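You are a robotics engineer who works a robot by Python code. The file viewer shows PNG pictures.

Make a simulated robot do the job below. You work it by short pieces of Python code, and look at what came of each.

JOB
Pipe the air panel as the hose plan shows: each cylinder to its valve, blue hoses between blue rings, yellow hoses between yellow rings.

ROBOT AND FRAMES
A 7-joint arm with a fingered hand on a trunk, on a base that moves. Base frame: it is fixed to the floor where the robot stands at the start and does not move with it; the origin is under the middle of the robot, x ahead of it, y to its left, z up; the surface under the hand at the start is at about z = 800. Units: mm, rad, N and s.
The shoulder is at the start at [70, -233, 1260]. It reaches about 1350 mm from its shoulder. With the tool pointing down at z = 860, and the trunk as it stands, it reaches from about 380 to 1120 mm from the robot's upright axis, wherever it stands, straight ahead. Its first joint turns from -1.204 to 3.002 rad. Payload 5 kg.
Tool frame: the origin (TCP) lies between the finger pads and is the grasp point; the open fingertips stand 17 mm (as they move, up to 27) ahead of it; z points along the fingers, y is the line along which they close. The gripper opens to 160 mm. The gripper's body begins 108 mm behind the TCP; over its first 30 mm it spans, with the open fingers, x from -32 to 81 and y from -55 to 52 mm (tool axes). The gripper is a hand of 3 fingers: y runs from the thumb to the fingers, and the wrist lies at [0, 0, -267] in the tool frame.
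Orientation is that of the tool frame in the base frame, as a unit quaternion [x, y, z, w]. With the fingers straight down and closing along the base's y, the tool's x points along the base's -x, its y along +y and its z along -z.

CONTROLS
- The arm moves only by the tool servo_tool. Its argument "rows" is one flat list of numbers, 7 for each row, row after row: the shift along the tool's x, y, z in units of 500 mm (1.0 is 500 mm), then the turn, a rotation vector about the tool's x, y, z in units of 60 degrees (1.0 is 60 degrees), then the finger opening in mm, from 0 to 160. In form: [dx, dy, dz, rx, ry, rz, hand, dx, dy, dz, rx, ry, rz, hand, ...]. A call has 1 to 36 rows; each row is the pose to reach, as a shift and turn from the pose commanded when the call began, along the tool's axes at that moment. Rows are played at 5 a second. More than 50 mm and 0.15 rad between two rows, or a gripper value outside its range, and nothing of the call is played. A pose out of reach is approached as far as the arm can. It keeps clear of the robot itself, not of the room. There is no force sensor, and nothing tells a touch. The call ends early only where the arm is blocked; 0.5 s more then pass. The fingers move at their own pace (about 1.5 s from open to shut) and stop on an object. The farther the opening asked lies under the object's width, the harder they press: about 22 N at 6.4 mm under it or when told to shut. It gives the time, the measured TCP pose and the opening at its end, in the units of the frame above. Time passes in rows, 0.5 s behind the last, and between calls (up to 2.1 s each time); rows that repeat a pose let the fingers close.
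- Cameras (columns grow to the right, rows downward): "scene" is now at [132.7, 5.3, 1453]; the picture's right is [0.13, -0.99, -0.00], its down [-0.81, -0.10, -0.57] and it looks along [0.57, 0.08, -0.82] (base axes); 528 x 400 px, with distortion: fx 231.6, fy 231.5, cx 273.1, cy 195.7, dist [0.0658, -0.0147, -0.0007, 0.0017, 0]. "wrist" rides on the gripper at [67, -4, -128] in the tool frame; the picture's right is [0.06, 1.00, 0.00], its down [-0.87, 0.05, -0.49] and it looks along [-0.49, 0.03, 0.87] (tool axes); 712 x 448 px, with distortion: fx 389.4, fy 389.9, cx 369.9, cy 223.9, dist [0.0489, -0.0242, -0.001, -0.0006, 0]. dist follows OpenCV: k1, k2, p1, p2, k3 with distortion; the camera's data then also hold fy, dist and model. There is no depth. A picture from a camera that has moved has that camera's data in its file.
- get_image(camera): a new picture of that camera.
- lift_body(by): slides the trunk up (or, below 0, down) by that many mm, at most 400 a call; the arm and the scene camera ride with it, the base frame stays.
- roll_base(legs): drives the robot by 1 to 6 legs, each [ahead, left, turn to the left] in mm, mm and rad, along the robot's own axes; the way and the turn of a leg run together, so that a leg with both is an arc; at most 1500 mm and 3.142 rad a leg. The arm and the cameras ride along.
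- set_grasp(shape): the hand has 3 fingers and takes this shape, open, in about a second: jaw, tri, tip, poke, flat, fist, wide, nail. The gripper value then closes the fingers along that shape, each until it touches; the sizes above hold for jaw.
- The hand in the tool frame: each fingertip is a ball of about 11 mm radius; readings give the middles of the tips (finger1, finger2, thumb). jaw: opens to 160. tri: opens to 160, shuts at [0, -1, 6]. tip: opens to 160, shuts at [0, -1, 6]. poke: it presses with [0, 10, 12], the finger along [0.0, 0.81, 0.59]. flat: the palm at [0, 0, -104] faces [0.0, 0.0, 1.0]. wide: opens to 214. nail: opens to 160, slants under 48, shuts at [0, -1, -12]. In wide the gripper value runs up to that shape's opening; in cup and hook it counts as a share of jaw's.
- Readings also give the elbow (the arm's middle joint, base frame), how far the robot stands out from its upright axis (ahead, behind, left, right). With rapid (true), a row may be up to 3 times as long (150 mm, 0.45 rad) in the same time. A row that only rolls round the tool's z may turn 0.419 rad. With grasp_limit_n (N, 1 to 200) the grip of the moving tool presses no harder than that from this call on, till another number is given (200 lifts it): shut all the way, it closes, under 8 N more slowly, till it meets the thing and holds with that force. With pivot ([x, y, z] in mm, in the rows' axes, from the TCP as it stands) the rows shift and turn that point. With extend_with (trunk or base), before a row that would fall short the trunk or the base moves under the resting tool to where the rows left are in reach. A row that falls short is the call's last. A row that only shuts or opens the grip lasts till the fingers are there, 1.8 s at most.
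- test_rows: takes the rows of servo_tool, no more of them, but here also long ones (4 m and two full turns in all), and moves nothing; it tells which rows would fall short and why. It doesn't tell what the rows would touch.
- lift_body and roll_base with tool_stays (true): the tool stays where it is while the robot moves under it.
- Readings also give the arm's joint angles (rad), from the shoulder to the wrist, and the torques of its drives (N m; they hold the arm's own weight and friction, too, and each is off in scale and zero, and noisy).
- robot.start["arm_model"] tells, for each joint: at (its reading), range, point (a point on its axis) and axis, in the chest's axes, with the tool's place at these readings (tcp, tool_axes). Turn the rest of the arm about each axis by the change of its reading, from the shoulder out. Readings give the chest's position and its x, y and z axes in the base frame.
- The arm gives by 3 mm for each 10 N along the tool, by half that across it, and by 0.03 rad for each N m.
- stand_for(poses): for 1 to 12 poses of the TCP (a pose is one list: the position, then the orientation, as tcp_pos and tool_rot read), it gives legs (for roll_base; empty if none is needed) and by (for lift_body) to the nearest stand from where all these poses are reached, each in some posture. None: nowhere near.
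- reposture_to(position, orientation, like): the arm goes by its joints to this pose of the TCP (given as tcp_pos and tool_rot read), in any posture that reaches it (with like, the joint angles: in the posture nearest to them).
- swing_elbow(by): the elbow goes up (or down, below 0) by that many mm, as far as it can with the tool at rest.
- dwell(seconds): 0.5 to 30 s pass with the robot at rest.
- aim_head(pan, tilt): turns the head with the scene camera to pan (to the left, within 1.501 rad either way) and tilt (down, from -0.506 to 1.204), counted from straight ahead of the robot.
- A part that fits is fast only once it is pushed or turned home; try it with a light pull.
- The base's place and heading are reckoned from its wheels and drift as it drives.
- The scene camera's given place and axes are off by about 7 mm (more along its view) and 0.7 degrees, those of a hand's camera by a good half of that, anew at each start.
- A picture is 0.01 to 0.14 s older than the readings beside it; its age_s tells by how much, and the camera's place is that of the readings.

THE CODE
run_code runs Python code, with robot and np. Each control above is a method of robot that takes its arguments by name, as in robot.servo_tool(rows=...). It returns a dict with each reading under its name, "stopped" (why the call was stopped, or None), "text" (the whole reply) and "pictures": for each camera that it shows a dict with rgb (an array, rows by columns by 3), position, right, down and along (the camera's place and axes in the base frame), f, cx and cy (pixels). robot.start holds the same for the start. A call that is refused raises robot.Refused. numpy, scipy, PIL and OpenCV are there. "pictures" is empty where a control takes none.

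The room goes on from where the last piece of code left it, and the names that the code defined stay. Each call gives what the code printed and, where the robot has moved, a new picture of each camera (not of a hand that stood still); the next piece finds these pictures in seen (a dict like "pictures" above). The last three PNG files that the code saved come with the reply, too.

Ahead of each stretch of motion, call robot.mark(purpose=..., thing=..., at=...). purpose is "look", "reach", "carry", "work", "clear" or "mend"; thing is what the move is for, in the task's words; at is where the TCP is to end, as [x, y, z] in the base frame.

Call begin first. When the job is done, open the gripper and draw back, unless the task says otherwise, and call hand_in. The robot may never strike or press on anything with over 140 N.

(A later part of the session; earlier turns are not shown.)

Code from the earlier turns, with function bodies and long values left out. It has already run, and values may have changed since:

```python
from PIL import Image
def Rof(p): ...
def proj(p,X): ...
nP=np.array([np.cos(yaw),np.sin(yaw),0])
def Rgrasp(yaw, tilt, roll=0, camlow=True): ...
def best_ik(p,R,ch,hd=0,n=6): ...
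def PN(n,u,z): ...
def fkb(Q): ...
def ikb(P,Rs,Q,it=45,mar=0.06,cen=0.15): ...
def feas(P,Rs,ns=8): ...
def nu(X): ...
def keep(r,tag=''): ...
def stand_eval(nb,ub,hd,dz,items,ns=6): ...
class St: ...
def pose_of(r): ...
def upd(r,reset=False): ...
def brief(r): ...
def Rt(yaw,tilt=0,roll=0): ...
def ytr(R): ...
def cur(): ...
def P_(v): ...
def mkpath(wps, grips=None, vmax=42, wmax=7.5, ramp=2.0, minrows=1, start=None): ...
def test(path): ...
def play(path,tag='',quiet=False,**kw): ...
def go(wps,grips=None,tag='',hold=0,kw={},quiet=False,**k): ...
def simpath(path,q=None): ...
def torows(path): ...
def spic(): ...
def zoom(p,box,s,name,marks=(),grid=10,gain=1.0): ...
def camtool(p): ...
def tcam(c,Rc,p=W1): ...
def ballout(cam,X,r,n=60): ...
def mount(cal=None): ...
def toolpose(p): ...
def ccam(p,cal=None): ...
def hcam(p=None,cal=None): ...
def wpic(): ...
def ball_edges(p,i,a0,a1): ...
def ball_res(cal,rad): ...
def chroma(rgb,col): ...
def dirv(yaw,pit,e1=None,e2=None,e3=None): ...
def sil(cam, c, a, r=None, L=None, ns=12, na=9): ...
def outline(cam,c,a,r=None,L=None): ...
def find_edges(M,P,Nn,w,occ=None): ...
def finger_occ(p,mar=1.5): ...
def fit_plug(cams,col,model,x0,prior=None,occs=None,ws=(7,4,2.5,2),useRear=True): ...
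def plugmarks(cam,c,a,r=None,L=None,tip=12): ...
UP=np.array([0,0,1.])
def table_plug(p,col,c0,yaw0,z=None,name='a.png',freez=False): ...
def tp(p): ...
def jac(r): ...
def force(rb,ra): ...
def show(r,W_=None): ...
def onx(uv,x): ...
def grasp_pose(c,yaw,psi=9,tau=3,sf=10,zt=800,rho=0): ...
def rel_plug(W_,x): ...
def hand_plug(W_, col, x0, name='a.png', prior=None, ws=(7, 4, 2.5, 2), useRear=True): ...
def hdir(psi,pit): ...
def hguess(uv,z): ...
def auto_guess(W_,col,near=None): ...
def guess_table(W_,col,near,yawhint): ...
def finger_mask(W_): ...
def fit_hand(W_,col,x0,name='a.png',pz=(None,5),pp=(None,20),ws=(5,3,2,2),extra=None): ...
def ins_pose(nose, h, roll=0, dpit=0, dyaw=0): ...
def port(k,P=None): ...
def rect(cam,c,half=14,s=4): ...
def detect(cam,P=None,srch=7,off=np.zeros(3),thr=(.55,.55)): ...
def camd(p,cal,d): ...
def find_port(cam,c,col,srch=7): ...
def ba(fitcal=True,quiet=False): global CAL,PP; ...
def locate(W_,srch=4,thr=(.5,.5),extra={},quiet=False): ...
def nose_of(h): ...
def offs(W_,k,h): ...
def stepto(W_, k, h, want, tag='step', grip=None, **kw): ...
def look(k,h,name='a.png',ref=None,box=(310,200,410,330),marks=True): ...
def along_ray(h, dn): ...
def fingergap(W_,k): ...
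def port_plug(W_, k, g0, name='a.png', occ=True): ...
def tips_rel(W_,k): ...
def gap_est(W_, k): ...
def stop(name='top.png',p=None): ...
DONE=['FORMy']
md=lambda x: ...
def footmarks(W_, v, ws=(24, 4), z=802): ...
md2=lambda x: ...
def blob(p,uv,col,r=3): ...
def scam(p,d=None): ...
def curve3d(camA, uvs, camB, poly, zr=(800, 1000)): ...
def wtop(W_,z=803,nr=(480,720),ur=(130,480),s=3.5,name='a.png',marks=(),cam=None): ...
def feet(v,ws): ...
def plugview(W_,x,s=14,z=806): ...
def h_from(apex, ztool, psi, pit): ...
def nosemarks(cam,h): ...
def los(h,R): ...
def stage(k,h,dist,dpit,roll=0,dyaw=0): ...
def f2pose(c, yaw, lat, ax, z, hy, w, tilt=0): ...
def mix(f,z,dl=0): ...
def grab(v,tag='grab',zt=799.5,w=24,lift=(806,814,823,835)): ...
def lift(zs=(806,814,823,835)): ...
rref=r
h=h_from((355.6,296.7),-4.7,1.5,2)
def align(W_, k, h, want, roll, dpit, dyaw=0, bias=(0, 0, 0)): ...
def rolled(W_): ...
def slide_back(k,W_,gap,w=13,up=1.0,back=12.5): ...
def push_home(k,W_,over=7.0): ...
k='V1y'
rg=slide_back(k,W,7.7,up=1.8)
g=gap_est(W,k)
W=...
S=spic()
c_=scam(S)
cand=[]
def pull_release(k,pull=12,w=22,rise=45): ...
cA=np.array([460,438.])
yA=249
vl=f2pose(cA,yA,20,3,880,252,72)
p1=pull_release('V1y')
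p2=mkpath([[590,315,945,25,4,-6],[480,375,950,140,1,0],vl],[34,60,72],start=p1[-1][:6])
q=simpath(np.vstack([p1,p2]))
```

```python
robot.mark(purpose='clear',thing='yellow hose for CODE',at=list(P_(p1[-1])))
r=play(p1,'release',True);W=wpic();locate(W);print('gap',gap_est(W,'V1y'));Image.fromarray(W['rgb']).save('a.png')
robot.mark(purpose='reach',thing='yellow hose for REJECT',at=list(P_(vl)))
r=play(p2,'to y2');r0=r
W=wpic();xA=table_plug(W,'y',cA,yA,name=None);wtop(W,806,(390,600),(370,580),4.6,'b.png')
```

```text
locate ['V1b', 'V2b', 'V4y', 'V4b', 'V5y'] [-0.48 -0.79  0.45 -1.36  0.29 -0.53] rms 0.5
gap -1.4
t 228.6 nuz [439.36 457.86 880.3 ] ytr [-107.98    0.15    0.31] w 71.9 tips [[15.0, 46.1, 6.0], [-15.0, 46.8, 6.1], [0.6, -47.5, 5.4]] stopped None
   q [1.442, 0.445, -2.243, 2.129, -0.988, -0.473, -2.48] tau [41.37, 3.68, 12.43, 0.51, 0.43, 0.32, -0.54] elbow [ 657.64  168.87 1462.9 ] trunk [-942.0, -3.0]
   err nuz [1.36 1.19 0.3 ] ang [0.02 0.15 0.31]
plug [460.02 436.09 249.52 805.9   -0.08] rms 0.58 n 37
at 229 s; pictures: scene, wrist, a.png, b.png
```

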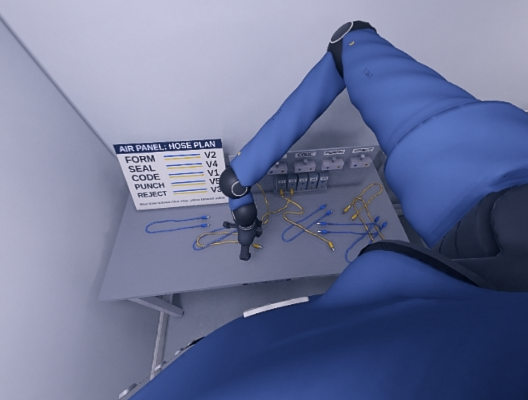

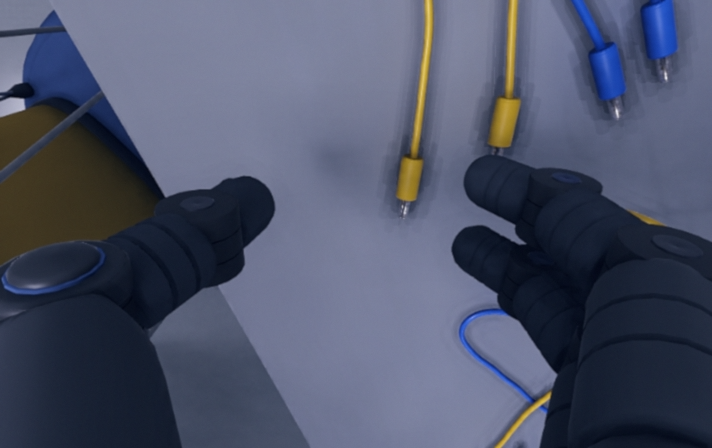

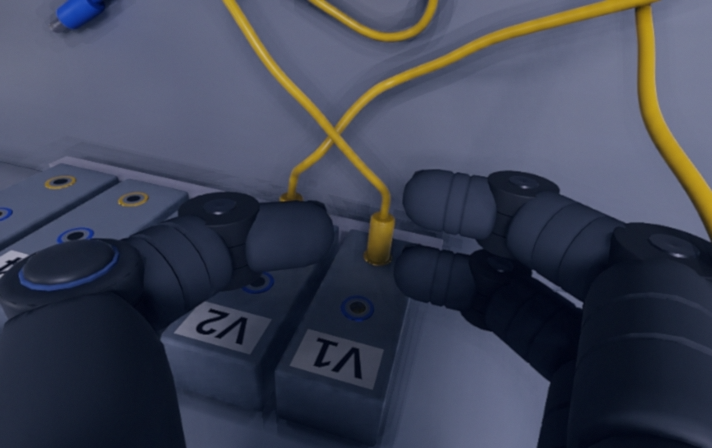

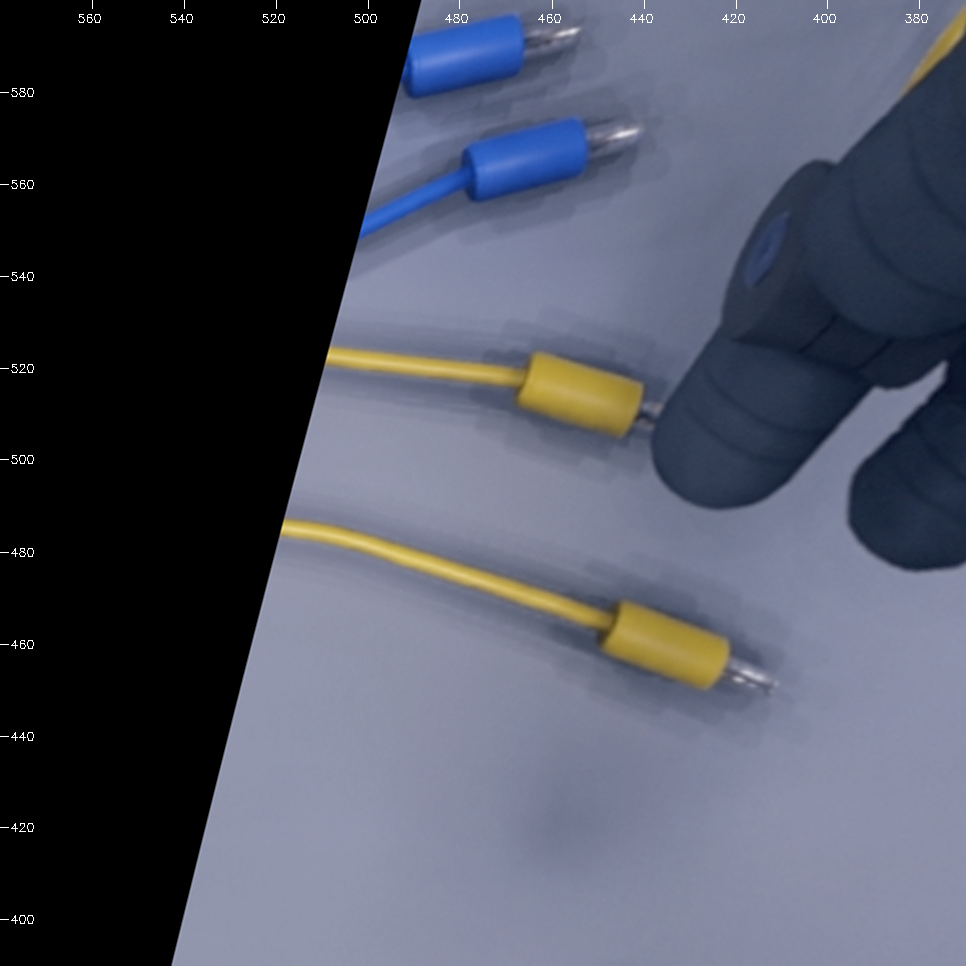

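```python
def sweep_path(cA,yA,land,out,vg,hy=None,ax=3,start=None):
    hy=yA+3 if hy is None else hy
    w1=f2pose(cA,yA,land,ax,836,hy,72);w2=f2pose(cA,yA,land+2,ax,821,hy,72);w3=f2pose(cA,yA,land+12,ax,820,hy,72);w5=f2pose(cA,yA,out,ax,820,hy+1,72)
    p=mkpath([w1,w2,w3,w5],[72]*4,vmax=15,ramp=1.2,start=start)
    m_=nu(np.cross(UP,dirv(yA,0)))
    def mix(f,z,dl=0):
        v=w5+(vg-w5)*f;v[2]=z;v[:2]+=m_[:2]*dl;return v
    return np.vstack([p,np.r_[mix(.3,820),60],np.r_[mix(.7,818,-3),48],np.r_[mix(1,813,-4),36],np.r_[mix(1,808,-2),24],np.r_[mix(1,805),24]])
def check(W_,col,c,y,name='b.png',v=None):
    x=table_plug(W_,col,c,y,name=None);o=rel_plug(W_,x);print('s,lat,z of f1,f2,thumb',o.round(1).tolist(),'hand',tp(W_).round(1))
    if name:wtop(W_,806,(x[0]-75,x[0]+75),(x[1]-75,x[1]+75),6,name,feet(tp(W_),[24]))
    return x,o
cA=xA[:2];yA=xA[2]%360;vg=grasp_pose(cA,yA,8,2,8);print(vg)
robot.mark(purpose='reach',thing='yellow hose for REJECT',at=list(P_(vg)))
r=play(sweep_path(cA,yA,20,58,vg),'part+sink');W=wpic();x2,o=check(W,'y',cA,yA);print(force(r,r0))
```

```text
[462.27 444.43 800.89 257.51   1.98  -0.28]
t 231.7 nuz [464.04 445.06 803.4 ] ytr [-102.39    2.      0.06] w 29.1 tips [[15.2, 23.7, -12.5], [-15.4, 25.2, -12.2], [0.0, -25.6, -12.1]] stopped None
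   q [1.365, 0.44, -2.288, 1.972, -0.901, -0.454, -2.719] tau [42.21, 3.89, 12.84, 2.14, 0.15, 0.38, -0.25] elbow [ 650.96  167.39 1424.4 ] trunk [-942.0, -3.0]
   err nuz [ 1.77  0.64 -1.6 ] ang [0.1  0.02 0.34]
plug [459.75 436.08 249.89 805.45  -3.85] rms 1.34 n 37
s,lat,z of f1,f2,thumb [[39.8, 23.2, 16.8], [9.7, 28.9, 17.5], [18.0, -23.6, 16.9]] hand [464.6 444.  804.8 257.8   1.9  -0.1]
[ 1.05  1.11 -4.57]
at 232 s; pictures: scene, wrist, b.png
```

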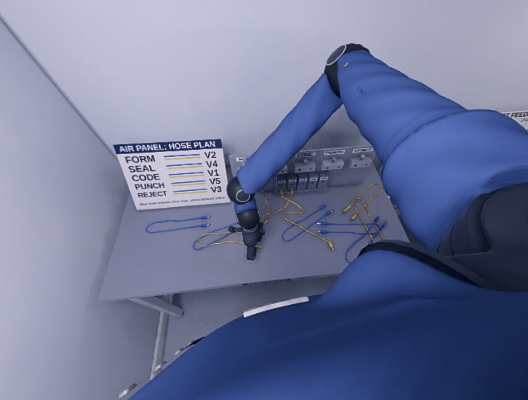

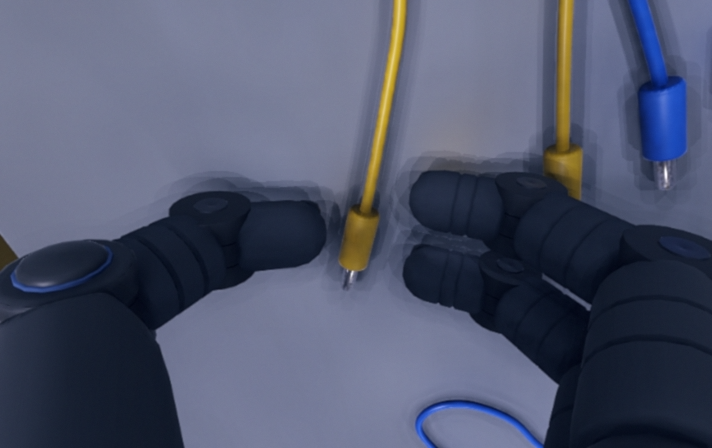

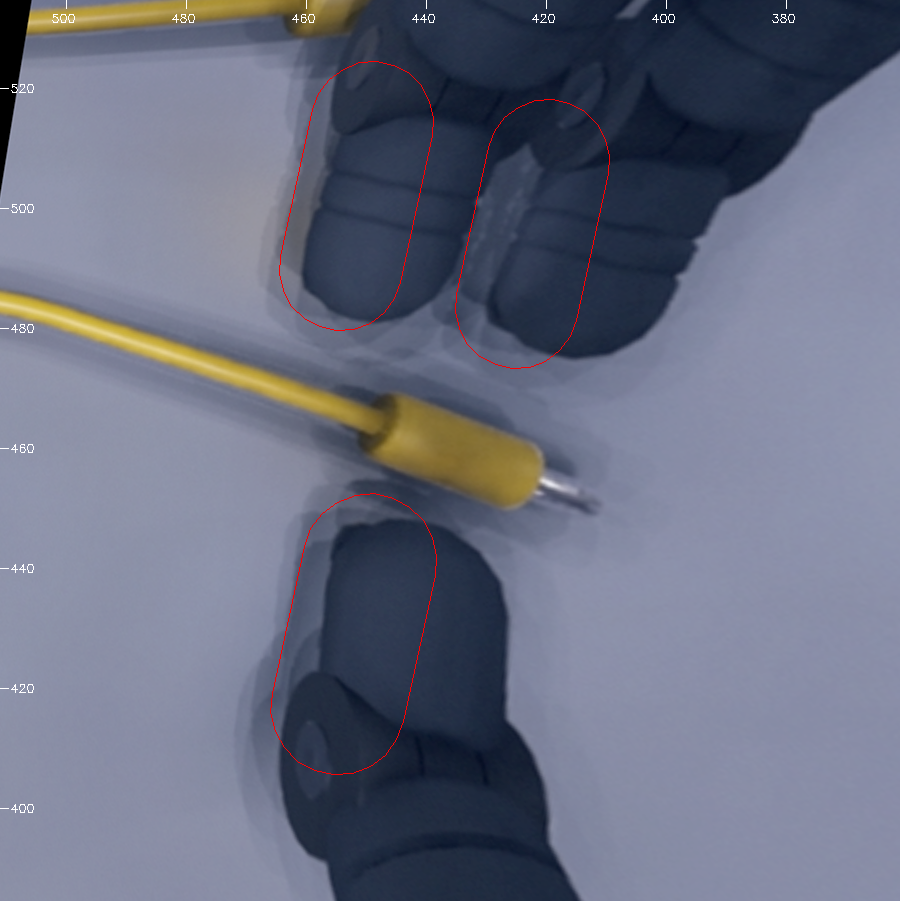

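```python
def centre(x,o,sf=9.7):
    a_=nu(dirv(x[2],0));m_=nu(np.cross(UP,dirv(x[2],0)));v=cur()
    v[:2]+=a_[:2]*(o[1,0]-sf)-m_[:2]*((o[1,1]-10.2)+(o[2,1]+11.2))/2*.8;return v
r=grab(centre(x2,o));W=wpic();za=zoom(W,(310,180,420,320),6,None,gain=1.5)
robot.mark(purpose='carry',thing='yellow hose for REJECT, plug to V3 yellow',at=list(PN(620,205,890)))
r=lift();W=wpic();zb=zoom(W,(310,180,420,320),6,None,gain=1.5);Image.fromarray(np.hstack([za,zb])).save('a.png');print(r['gripper_width'],r['fingertips'])
```

```text
closed 2.6 [[15.0, 7.0, -11.1], [-15.1, 11.8, -11.6], [0.1, -15.4, -12.7]] [461.22 445.56 798.1 ]
0.6 [[15.2, 6.7, -11.2], [-14.4, 11.5, -11.1], [0.1, -15.4, -12.7]]
at 236 s; pictures: scene, wrist, a.png
```

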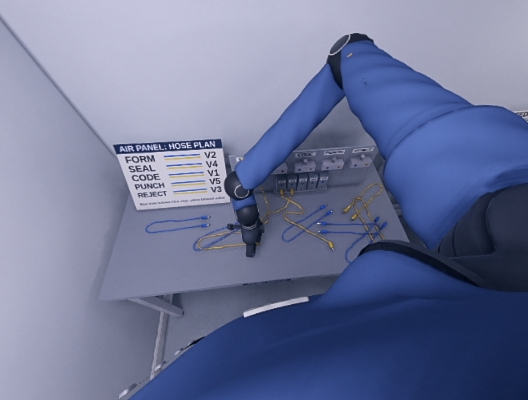

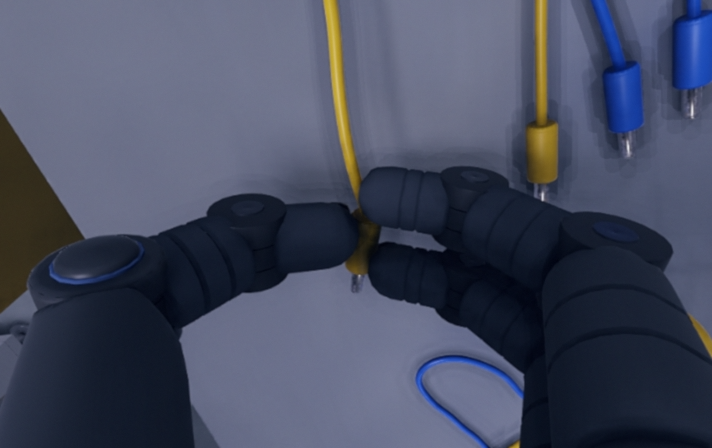

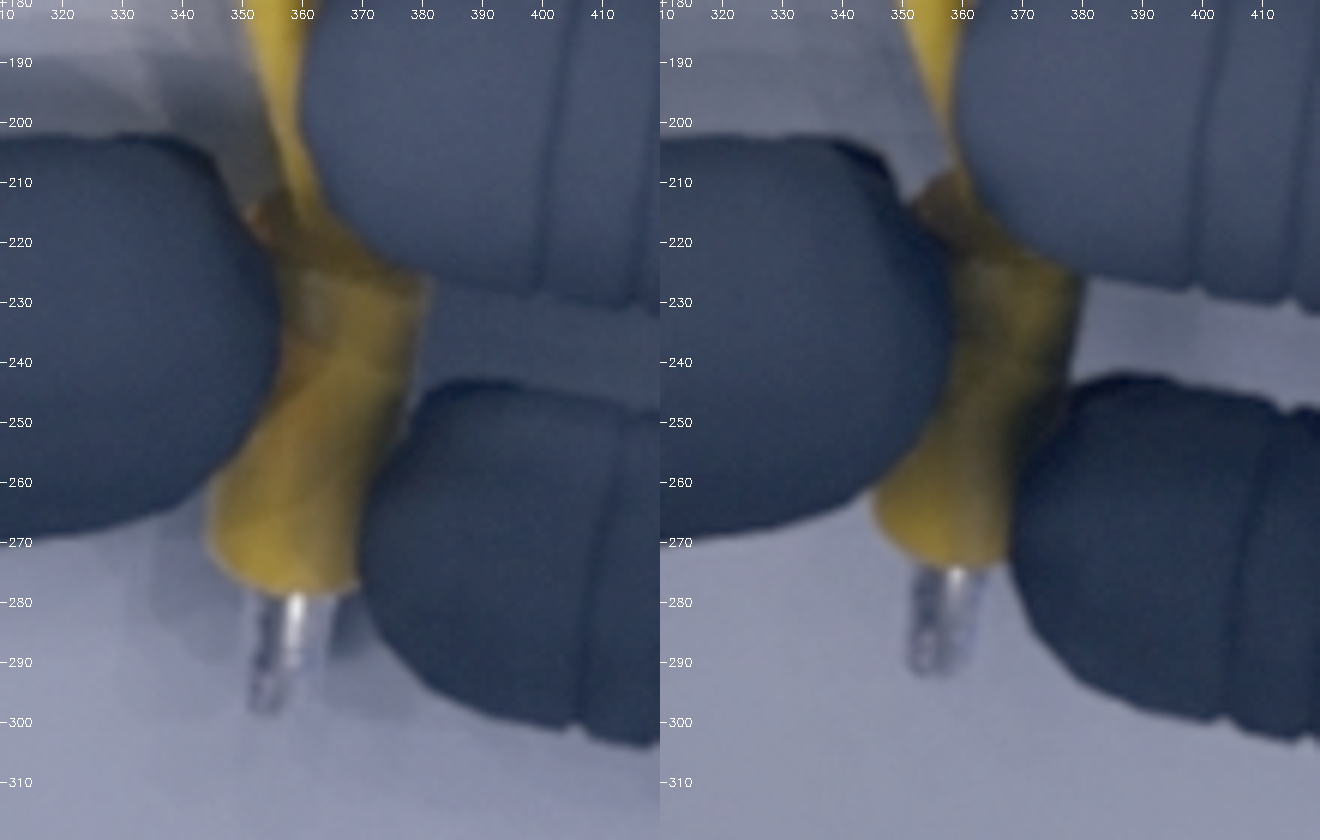

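```python
def hest(apex,front,psi):
    Lv=apex[1]-front;return h_from((apex[0]-.6,apex[1]),-4.8+(20.5-Lv)*.8,psi,2+(20.5-Lv)*1.6)
h=hest((356.3,292.7),274.7,3);print(h,nose_of(h))
vs=stage('V3y',h,70,2,roll=14);print(vs)
wps=[[440,340,860,245,2,0],[430,230,900,200,2,0],[470,170,950,120,3,3],[555,185,950,40,5,9],vs]
p=mkpath(wps,[0]*5);print(len(p));simpath(p)
r=play(p,'carry')
W=look('V3y',h,'a.png');S=spic();wtop(S,804,(300,760),(-230,760),1.5,'top.png',cam=scam(S))
```

```text
[-6.21 -1.3  -5.52  3.    6.  ] [-32.03  -2.65  -2.8 ]
[627.16 196.54 889.     4.38   8.79  13.55]
37
  ok [ 0.92  1.27 -1.55  2.   -0.77 -0.36  0.78] elbow [ 427.19 -241.28 1430.98]
t 243.9 nuz [627.62 197.91 888.3 ] ytr [ 4.44  8.61 13.54] w 0.7 tips [[15.6, 6.4, -11.1], [-14.4, 11.5, -11.1], [0.1, -15.4, -12.7]] stopped None
   q [1.236, 1.251, -1.944, 2.018, -0.67, -0.347, 0.834] tau [25.52, 13.54, 15.11, 0.58, 1.23, 0.46, -0.48] elbow [ 456.67 -224.93 1471.3 ] trunk [-942.0, -3.0]
   err nuz [ 0.47  1.37 -0.7 ] ang [ 0.06 -0.18 -0.01]
locate ['V3b', 'V4y', 'V4b'] [-0.14 -0.12  0.25  0.53  0.06 -0.34] rms 0.28
nose - port [-47.79 -14.65  45.35] plug yaw,pitch 0.1 1.9
  cmd-true [-1.51 -0.6   0.66] w 0.7 [[15.6, 6.4, -11.1], [-14.4, 11.5, -11.1], [0.1, -15.4, -12.7]] F
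at 244 s; pictures: scene, wrist, a.png, top.png
```

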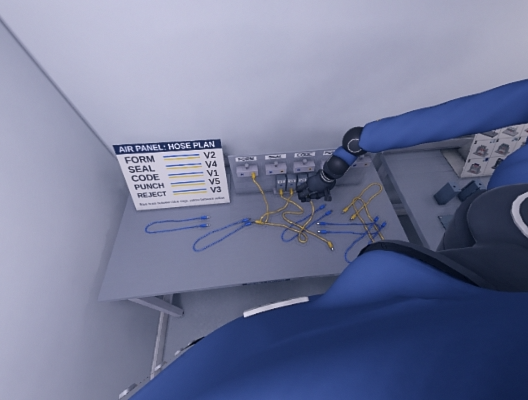

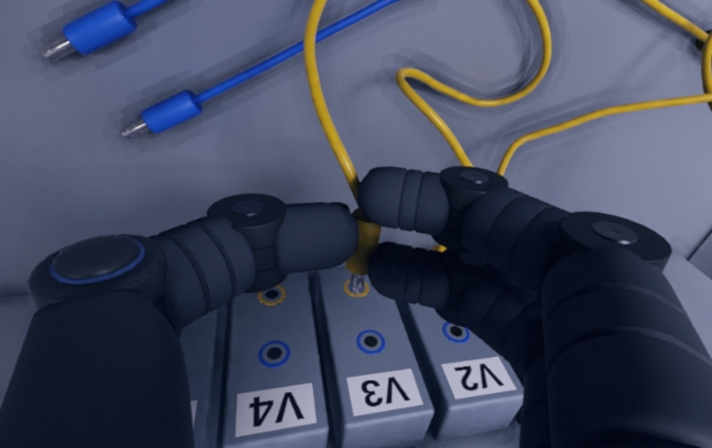

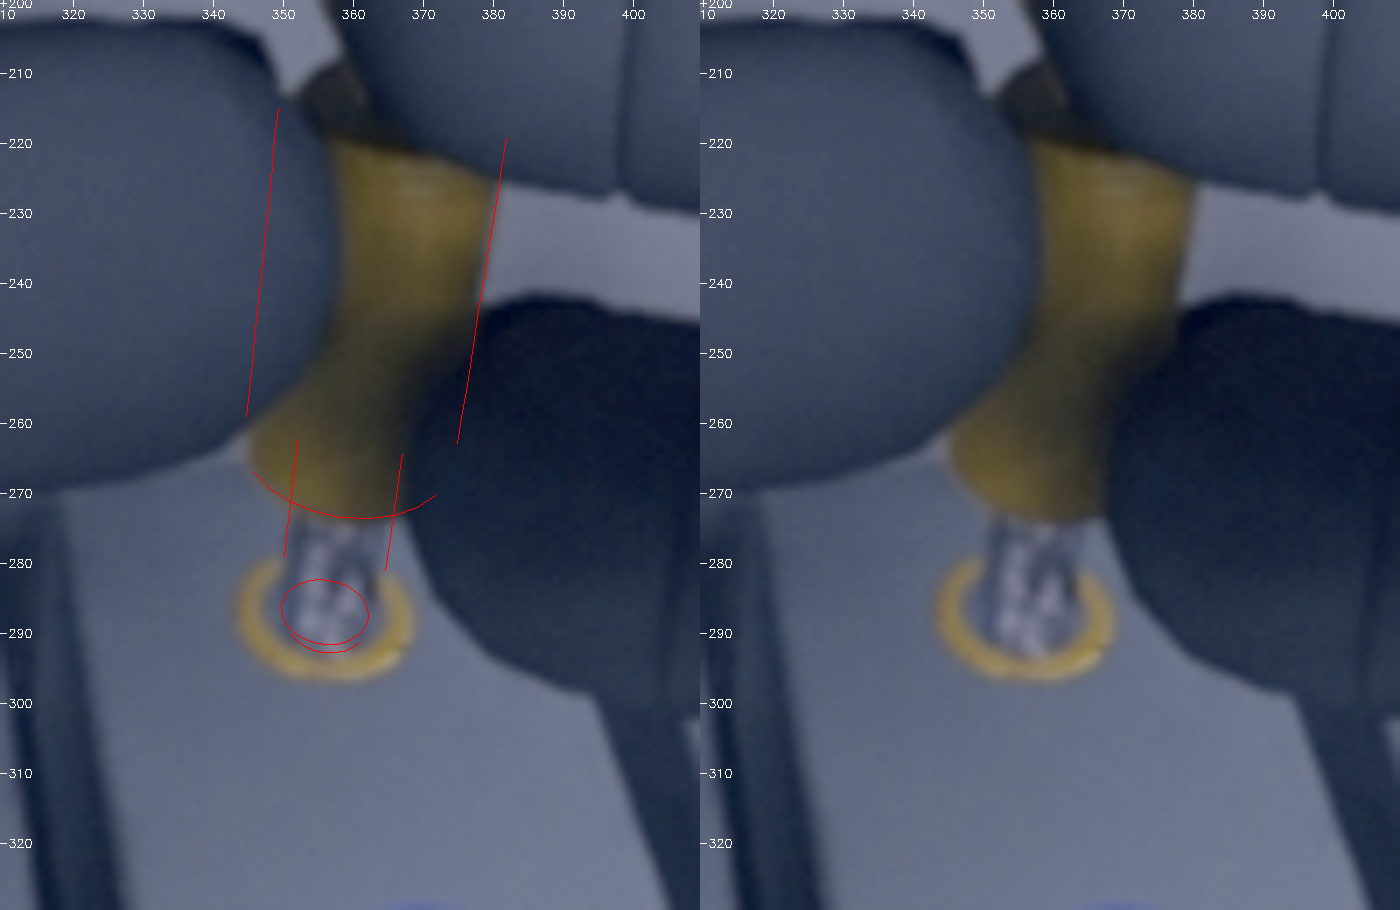

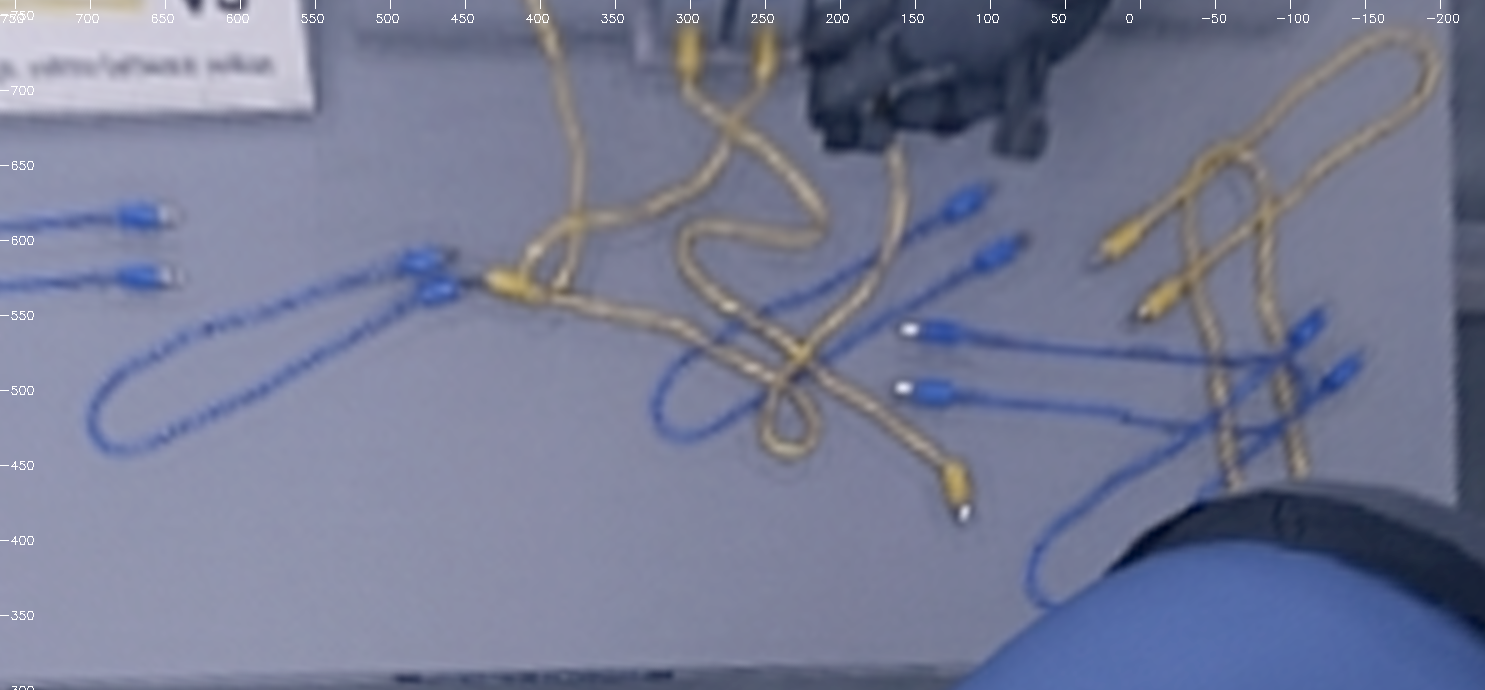

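```python
k='V3y';h=hest((356.3,293.5),274.0,2.5);print(h,nose_of(h))
vs=stage(k,h,8,3,roll=14);vs[:3]+=[-1.0,-0.3,0.3]
robot.mark(purpose='carry',thing='yellow hose for REJECT, plug into V3 yellow',at=list(P_(vs)+nP*14-UP*6))
r=go([vs],[0],'stage',quiet=True,vmax=16);rref=r
W=look(k,h,'a.png');print(los(h,W['true'][1]))
```

```text
[-5.64 -1.54 -5.63  2.5   3.6 ] [-31.56  -2.67  -4.  ]
locate ['V3b', 'V4b'] [-0.96 -0.39  0.74 -0.4   0.06  0.08] rms 0.42
nose - port [-3.92 -2.01  5.99] plug yaw,pitch 0.2 3.2
  cmd-true [-1.64  0.1  -0.17] w 0.7 [[15.6, 6.6, -11.5], [-14.4, 11.5, -11.1], [0.1, -15.4, -12.7]] F 
[ 0.71  0.22 -0.67]
at 245 s; pictures: scene, wrist, a.png
```

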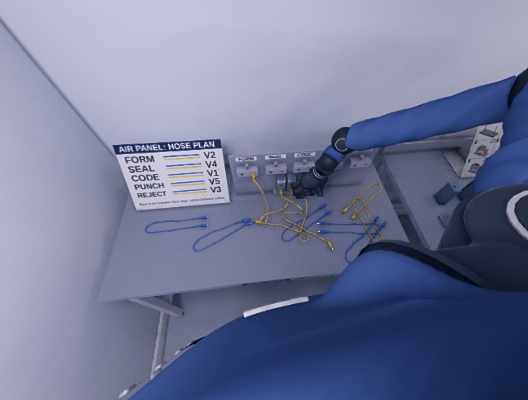

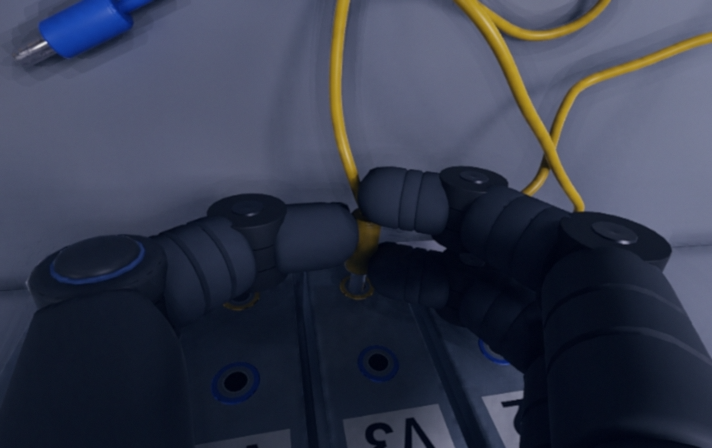

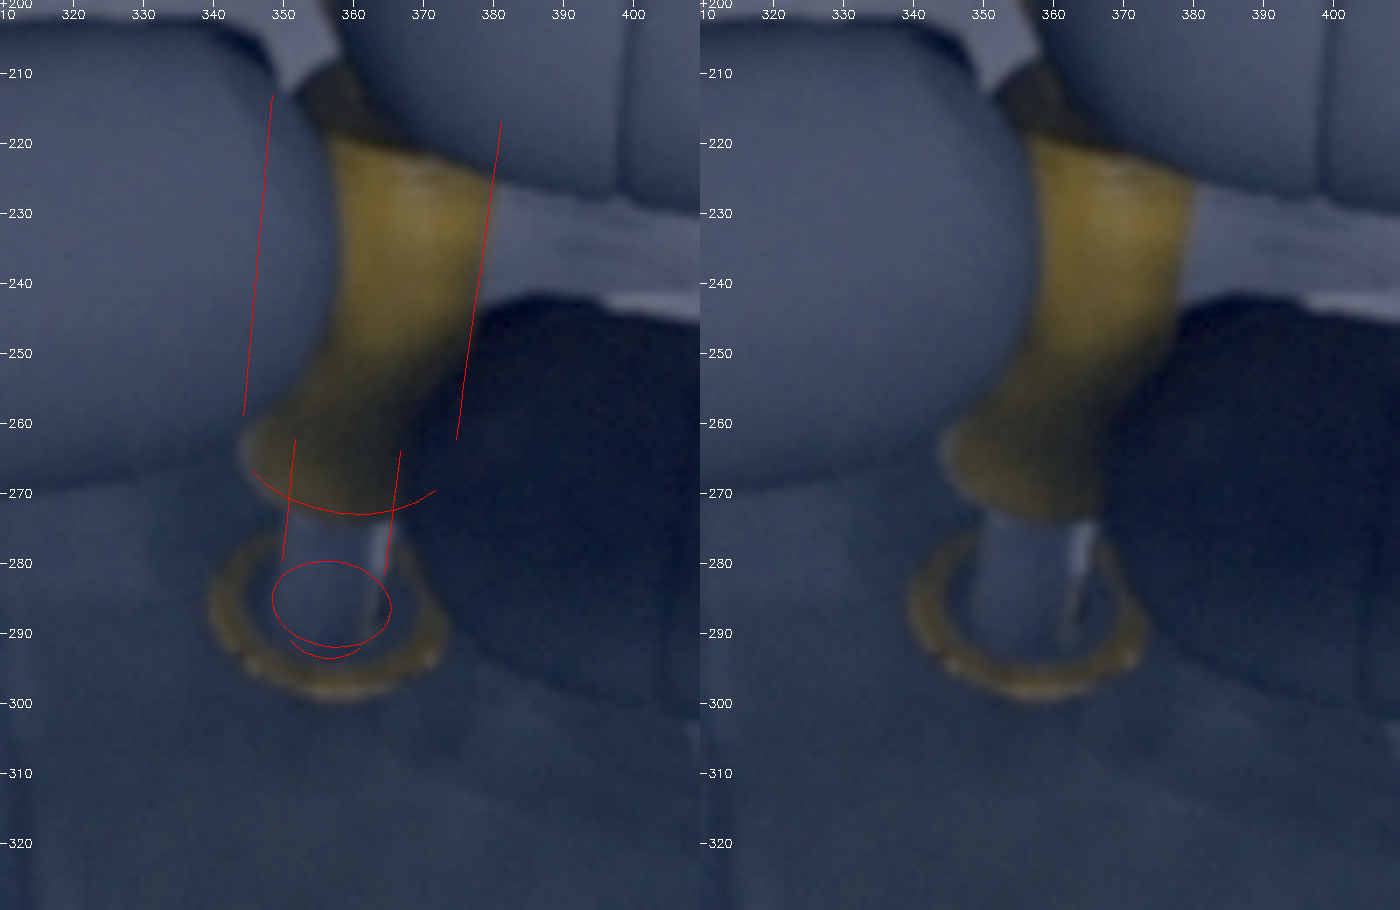

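```python
L=los(h,W['true'][1])
r=stepto(W,k,h,np.array([0.7,0,0])+L*1.2+[0.4,0,0],vmax=5,ramp=1)
W=look(k,h,'a.png',rref);fingergap(W,k)
```

```text
locate ['V3b', 'V4b'] [-0.9   0.28  0.24  0.14  0.01 -0.02] rms 0.31
nose - port [ 1.97  0.24 -0.68] plug yaw,pitch 0.3 3.3
  cmd-true [-1.66  0.14 -0.28] w 0.3 [[15.6, 6.6, -11.5], [-15.2, 11.3, -11.6], [0.1, -15.4, -12.7]] F [ 0.28  1.85 -3.74]
  tips to face [36.2, 6.1, 18.3]
at 246 s; pictures: scene, wrist, a.png
```

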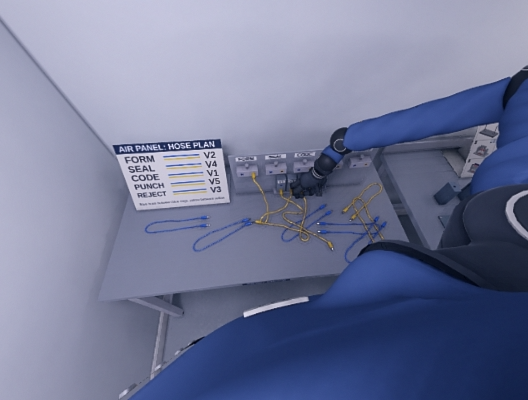

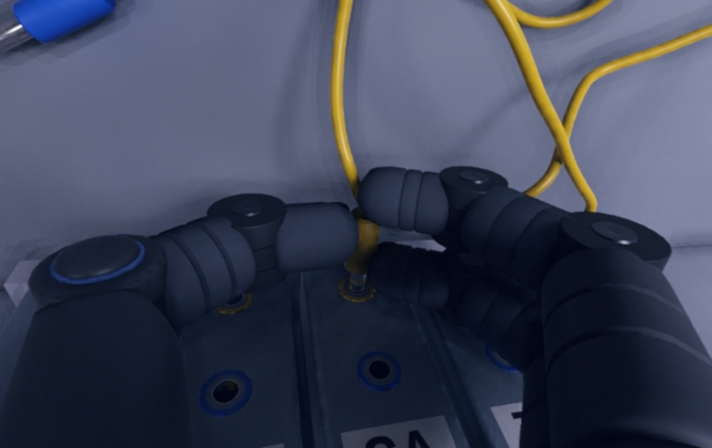

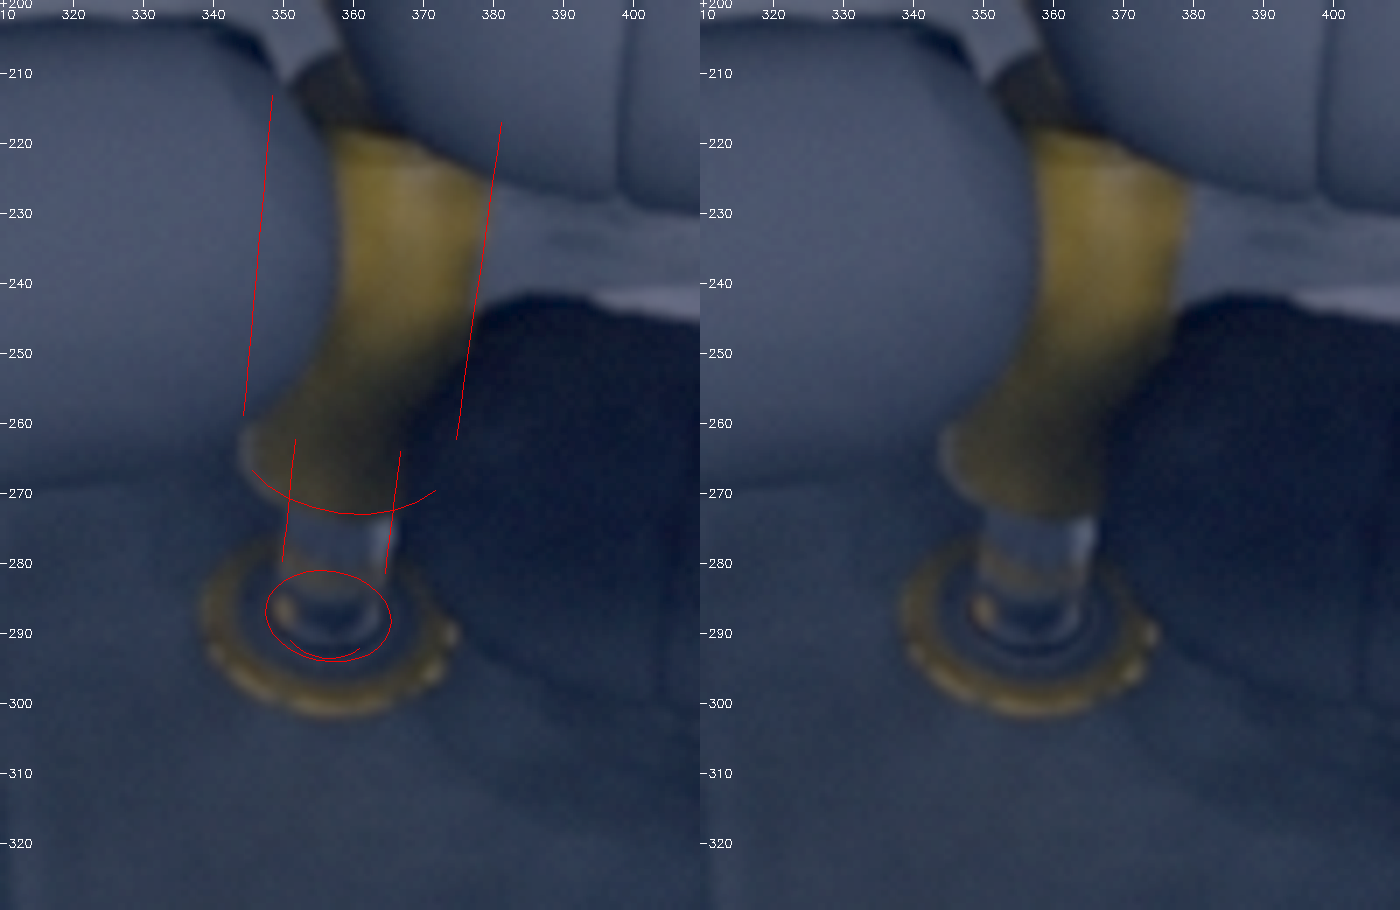

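```python
def push_in(k,W_,dz=1.2,name='b.png'):
    o=tips_rel(W_,k);ey,ez=rolled(W_);v=cur();lag=v[0]-nu(W_['true'][0])[0];d=-o[1,0]-10.2+0.4-lag;v[:3]+=np.array([d,0,0])+ez*dz;print('push in',round(d,1))
    go([v],None,'push',quiet=True,vmax=4,ramp=1)
    W_=look(k,h,name,rref);g=gap_est(W_,k);print('gap',g);return W_,g
W,g=push_in(k,W)
if g<9:
    robot.mark(purpose='work',thing='yellow hose for REJECT, push plug home in V3 yellow',at=list(PN(*(port(k)+[-31,0,-10]))))
    rg=slide_back(k,W,g,up=1.8);W=look(k,h,'a.png',rref,box=(310,220,410,350));g=gap_est(W,k);print(g);tips_rel(W,k)
```

```text
tips rel port [[-46.3, 5.2, 2.7], [-16.2, 11.2, 7.8], [-29.4, -15.7, 0.7]]
push in 8.0
locate ['V3b', 'V4b'] [ 0.61  0.15 -0.66  0.99 -0.21 -0.51] rms 0.47
nose - port [ 7.37  0.05 -0.35] plug yaw,pitch 0.2 3.2
  cmd-true [0.95 0.03 0.54] w 0.1 [[15.6, 6.6, -11.5], [-16.0, 12.2, -10.2], [-0.1, -13.6, -13.0]] F [-7.2  -1.28  2.06]
gap -1.5
  tips rel port [[-40.9, 5.1, 3.0], [-9.8, 12.3, 7.1], [-24.0, -14.1, 1.8]]
slide -11.7 -1.1 -3.2
locate ['V3b', 'V4y', 'V4b'] [ 0.61  0.54  0.43 -0.12  0.08  0.24] rms 0.28
nose - port [-0.85  0.04 -2.5 ] plug yaw,pitch 0.2 3.4
  cmd-true [-2.55 -0.33 -0.63] w 13.6 [[14.1, 16.8, -11.4], [-15.4, 17.1, -11.2], [0.6, -19.0, -13.2]] F [ 2.57  1.1  -5.18]
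7.7
  tips rel port [[-48.4, 15.1, 3.2], [-19.2, 16.8, 6.9], [-32.5, -19.5, -1.6]]
at 249 s; pictures: scene, wrist, b.png, a.png
```

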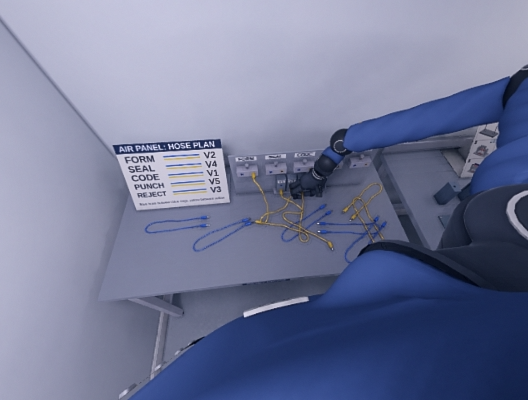

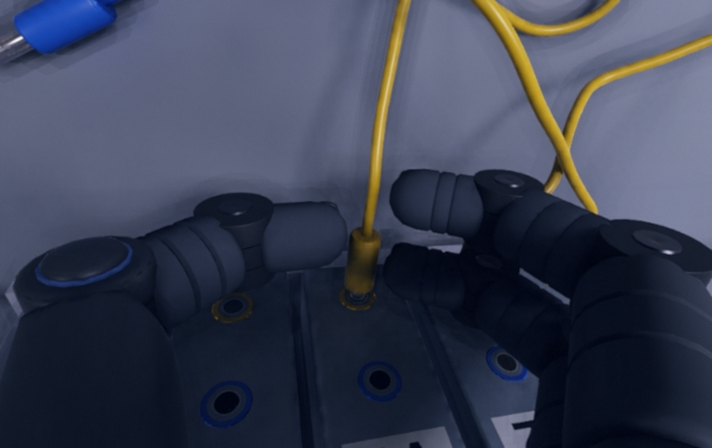

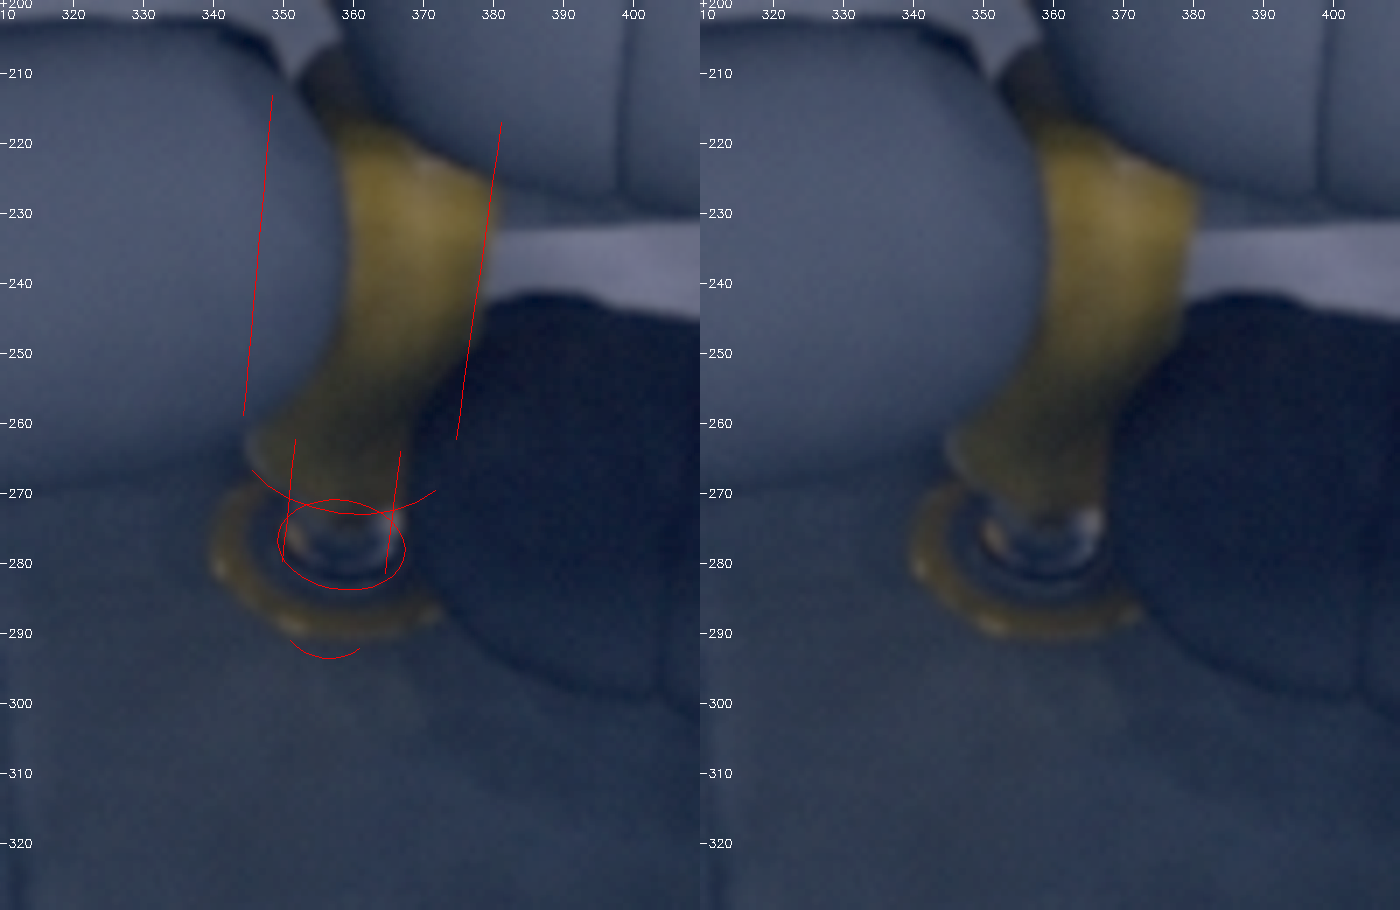

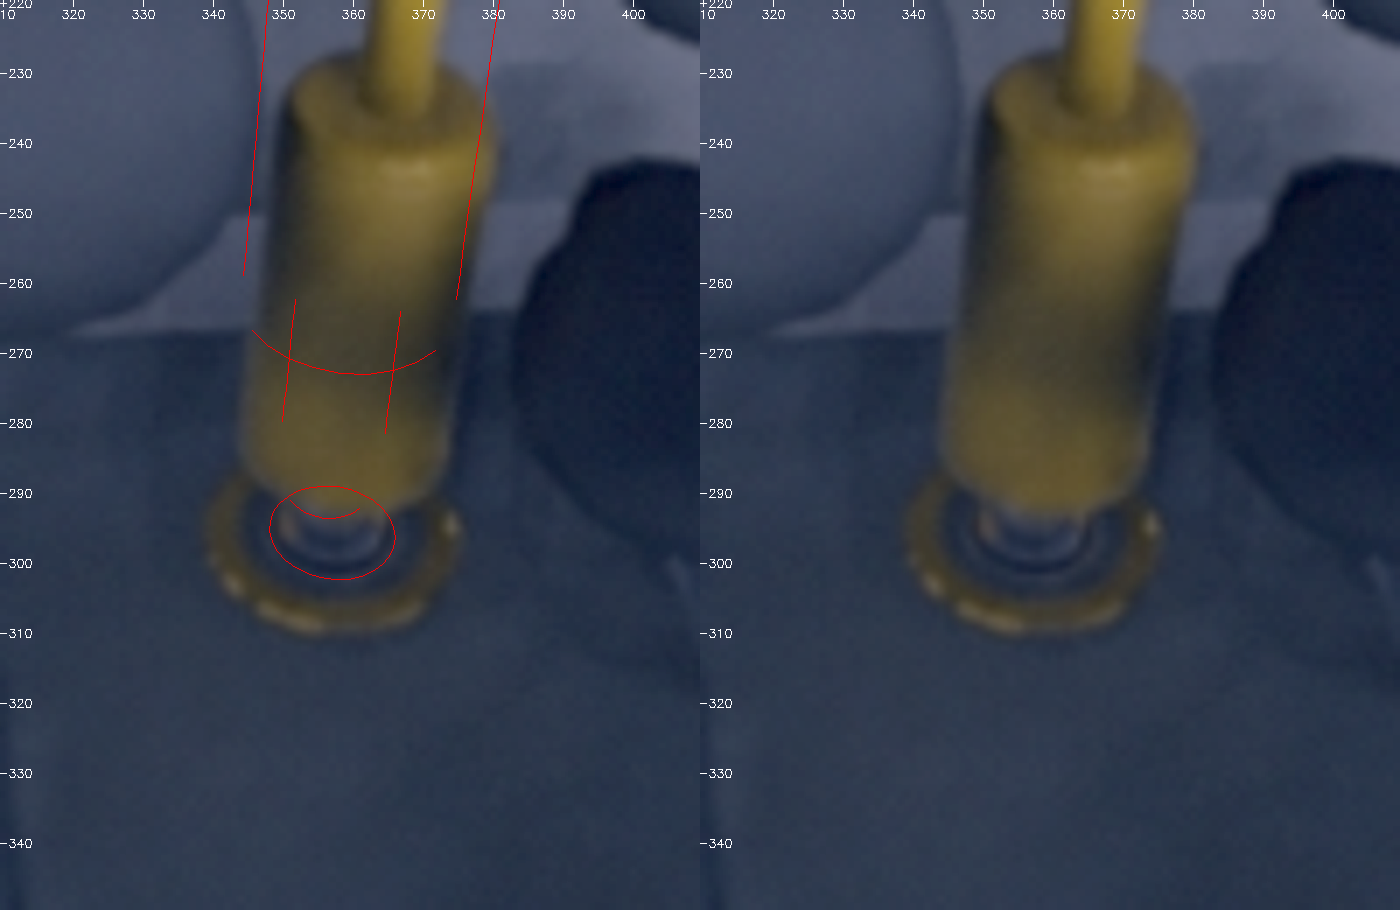

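```python
o=tips_rel(W,k);v=cur();v[0]+=-42.7-o[2,0]
d=-33.4+42.7+7.0+2.0-2.0;v2=v.copy();v2[0]+=d;v2[2]+=.5
p=np.vstack([mkpath([v],[13],vmax=8,ramp=1),np.r_[v,0],np.r_[v,0],mkpath([v2],[0],vmax=4,ramp=1,start=v)]);p[-len(mkpath([v2],[0],vmax=4,ramp=1,start=v)):,6]=0
r=play(p,'push home',True,grasp_limit_n=5)
W=look(k,h,'a.png',rg);print(gap_est(W,k));tips_rel(W,k)
S=spic();wtop(S,804,(400,720),(150,560),3.4,'top.png',cam=scam(S))
```

```text
tips rel port [[-48.4, 15.1, 3.2], [-19.2, 16.8, 6.9], [-32.5, -19.5, -1.6]]
locate ['V3b', 'V4b'] [-0.36  0.09  0.17 -0.19  0.07  0.13] rms 0.15
nose - port [-0.66  0.66 -2.38] plug yaw,pitch 0.2 2.9
  cmd-true [ 3.46 -1.   -0.5 ] w 0.0 [[14.5, 6.0, -10.6], [-15.2, 11.4, -13.6], [-0.3, -9.7, -13.1]] F [-18.64   0.08   7.5 ]
-1.6
  tips rel port [[-47.7, 5.4, 0.4], [-18.9, 11.2, 8.2], [-32.1, -9.7, 0.9]]
at 252 s; pictures: scene, wrist, a.png, top.png
```

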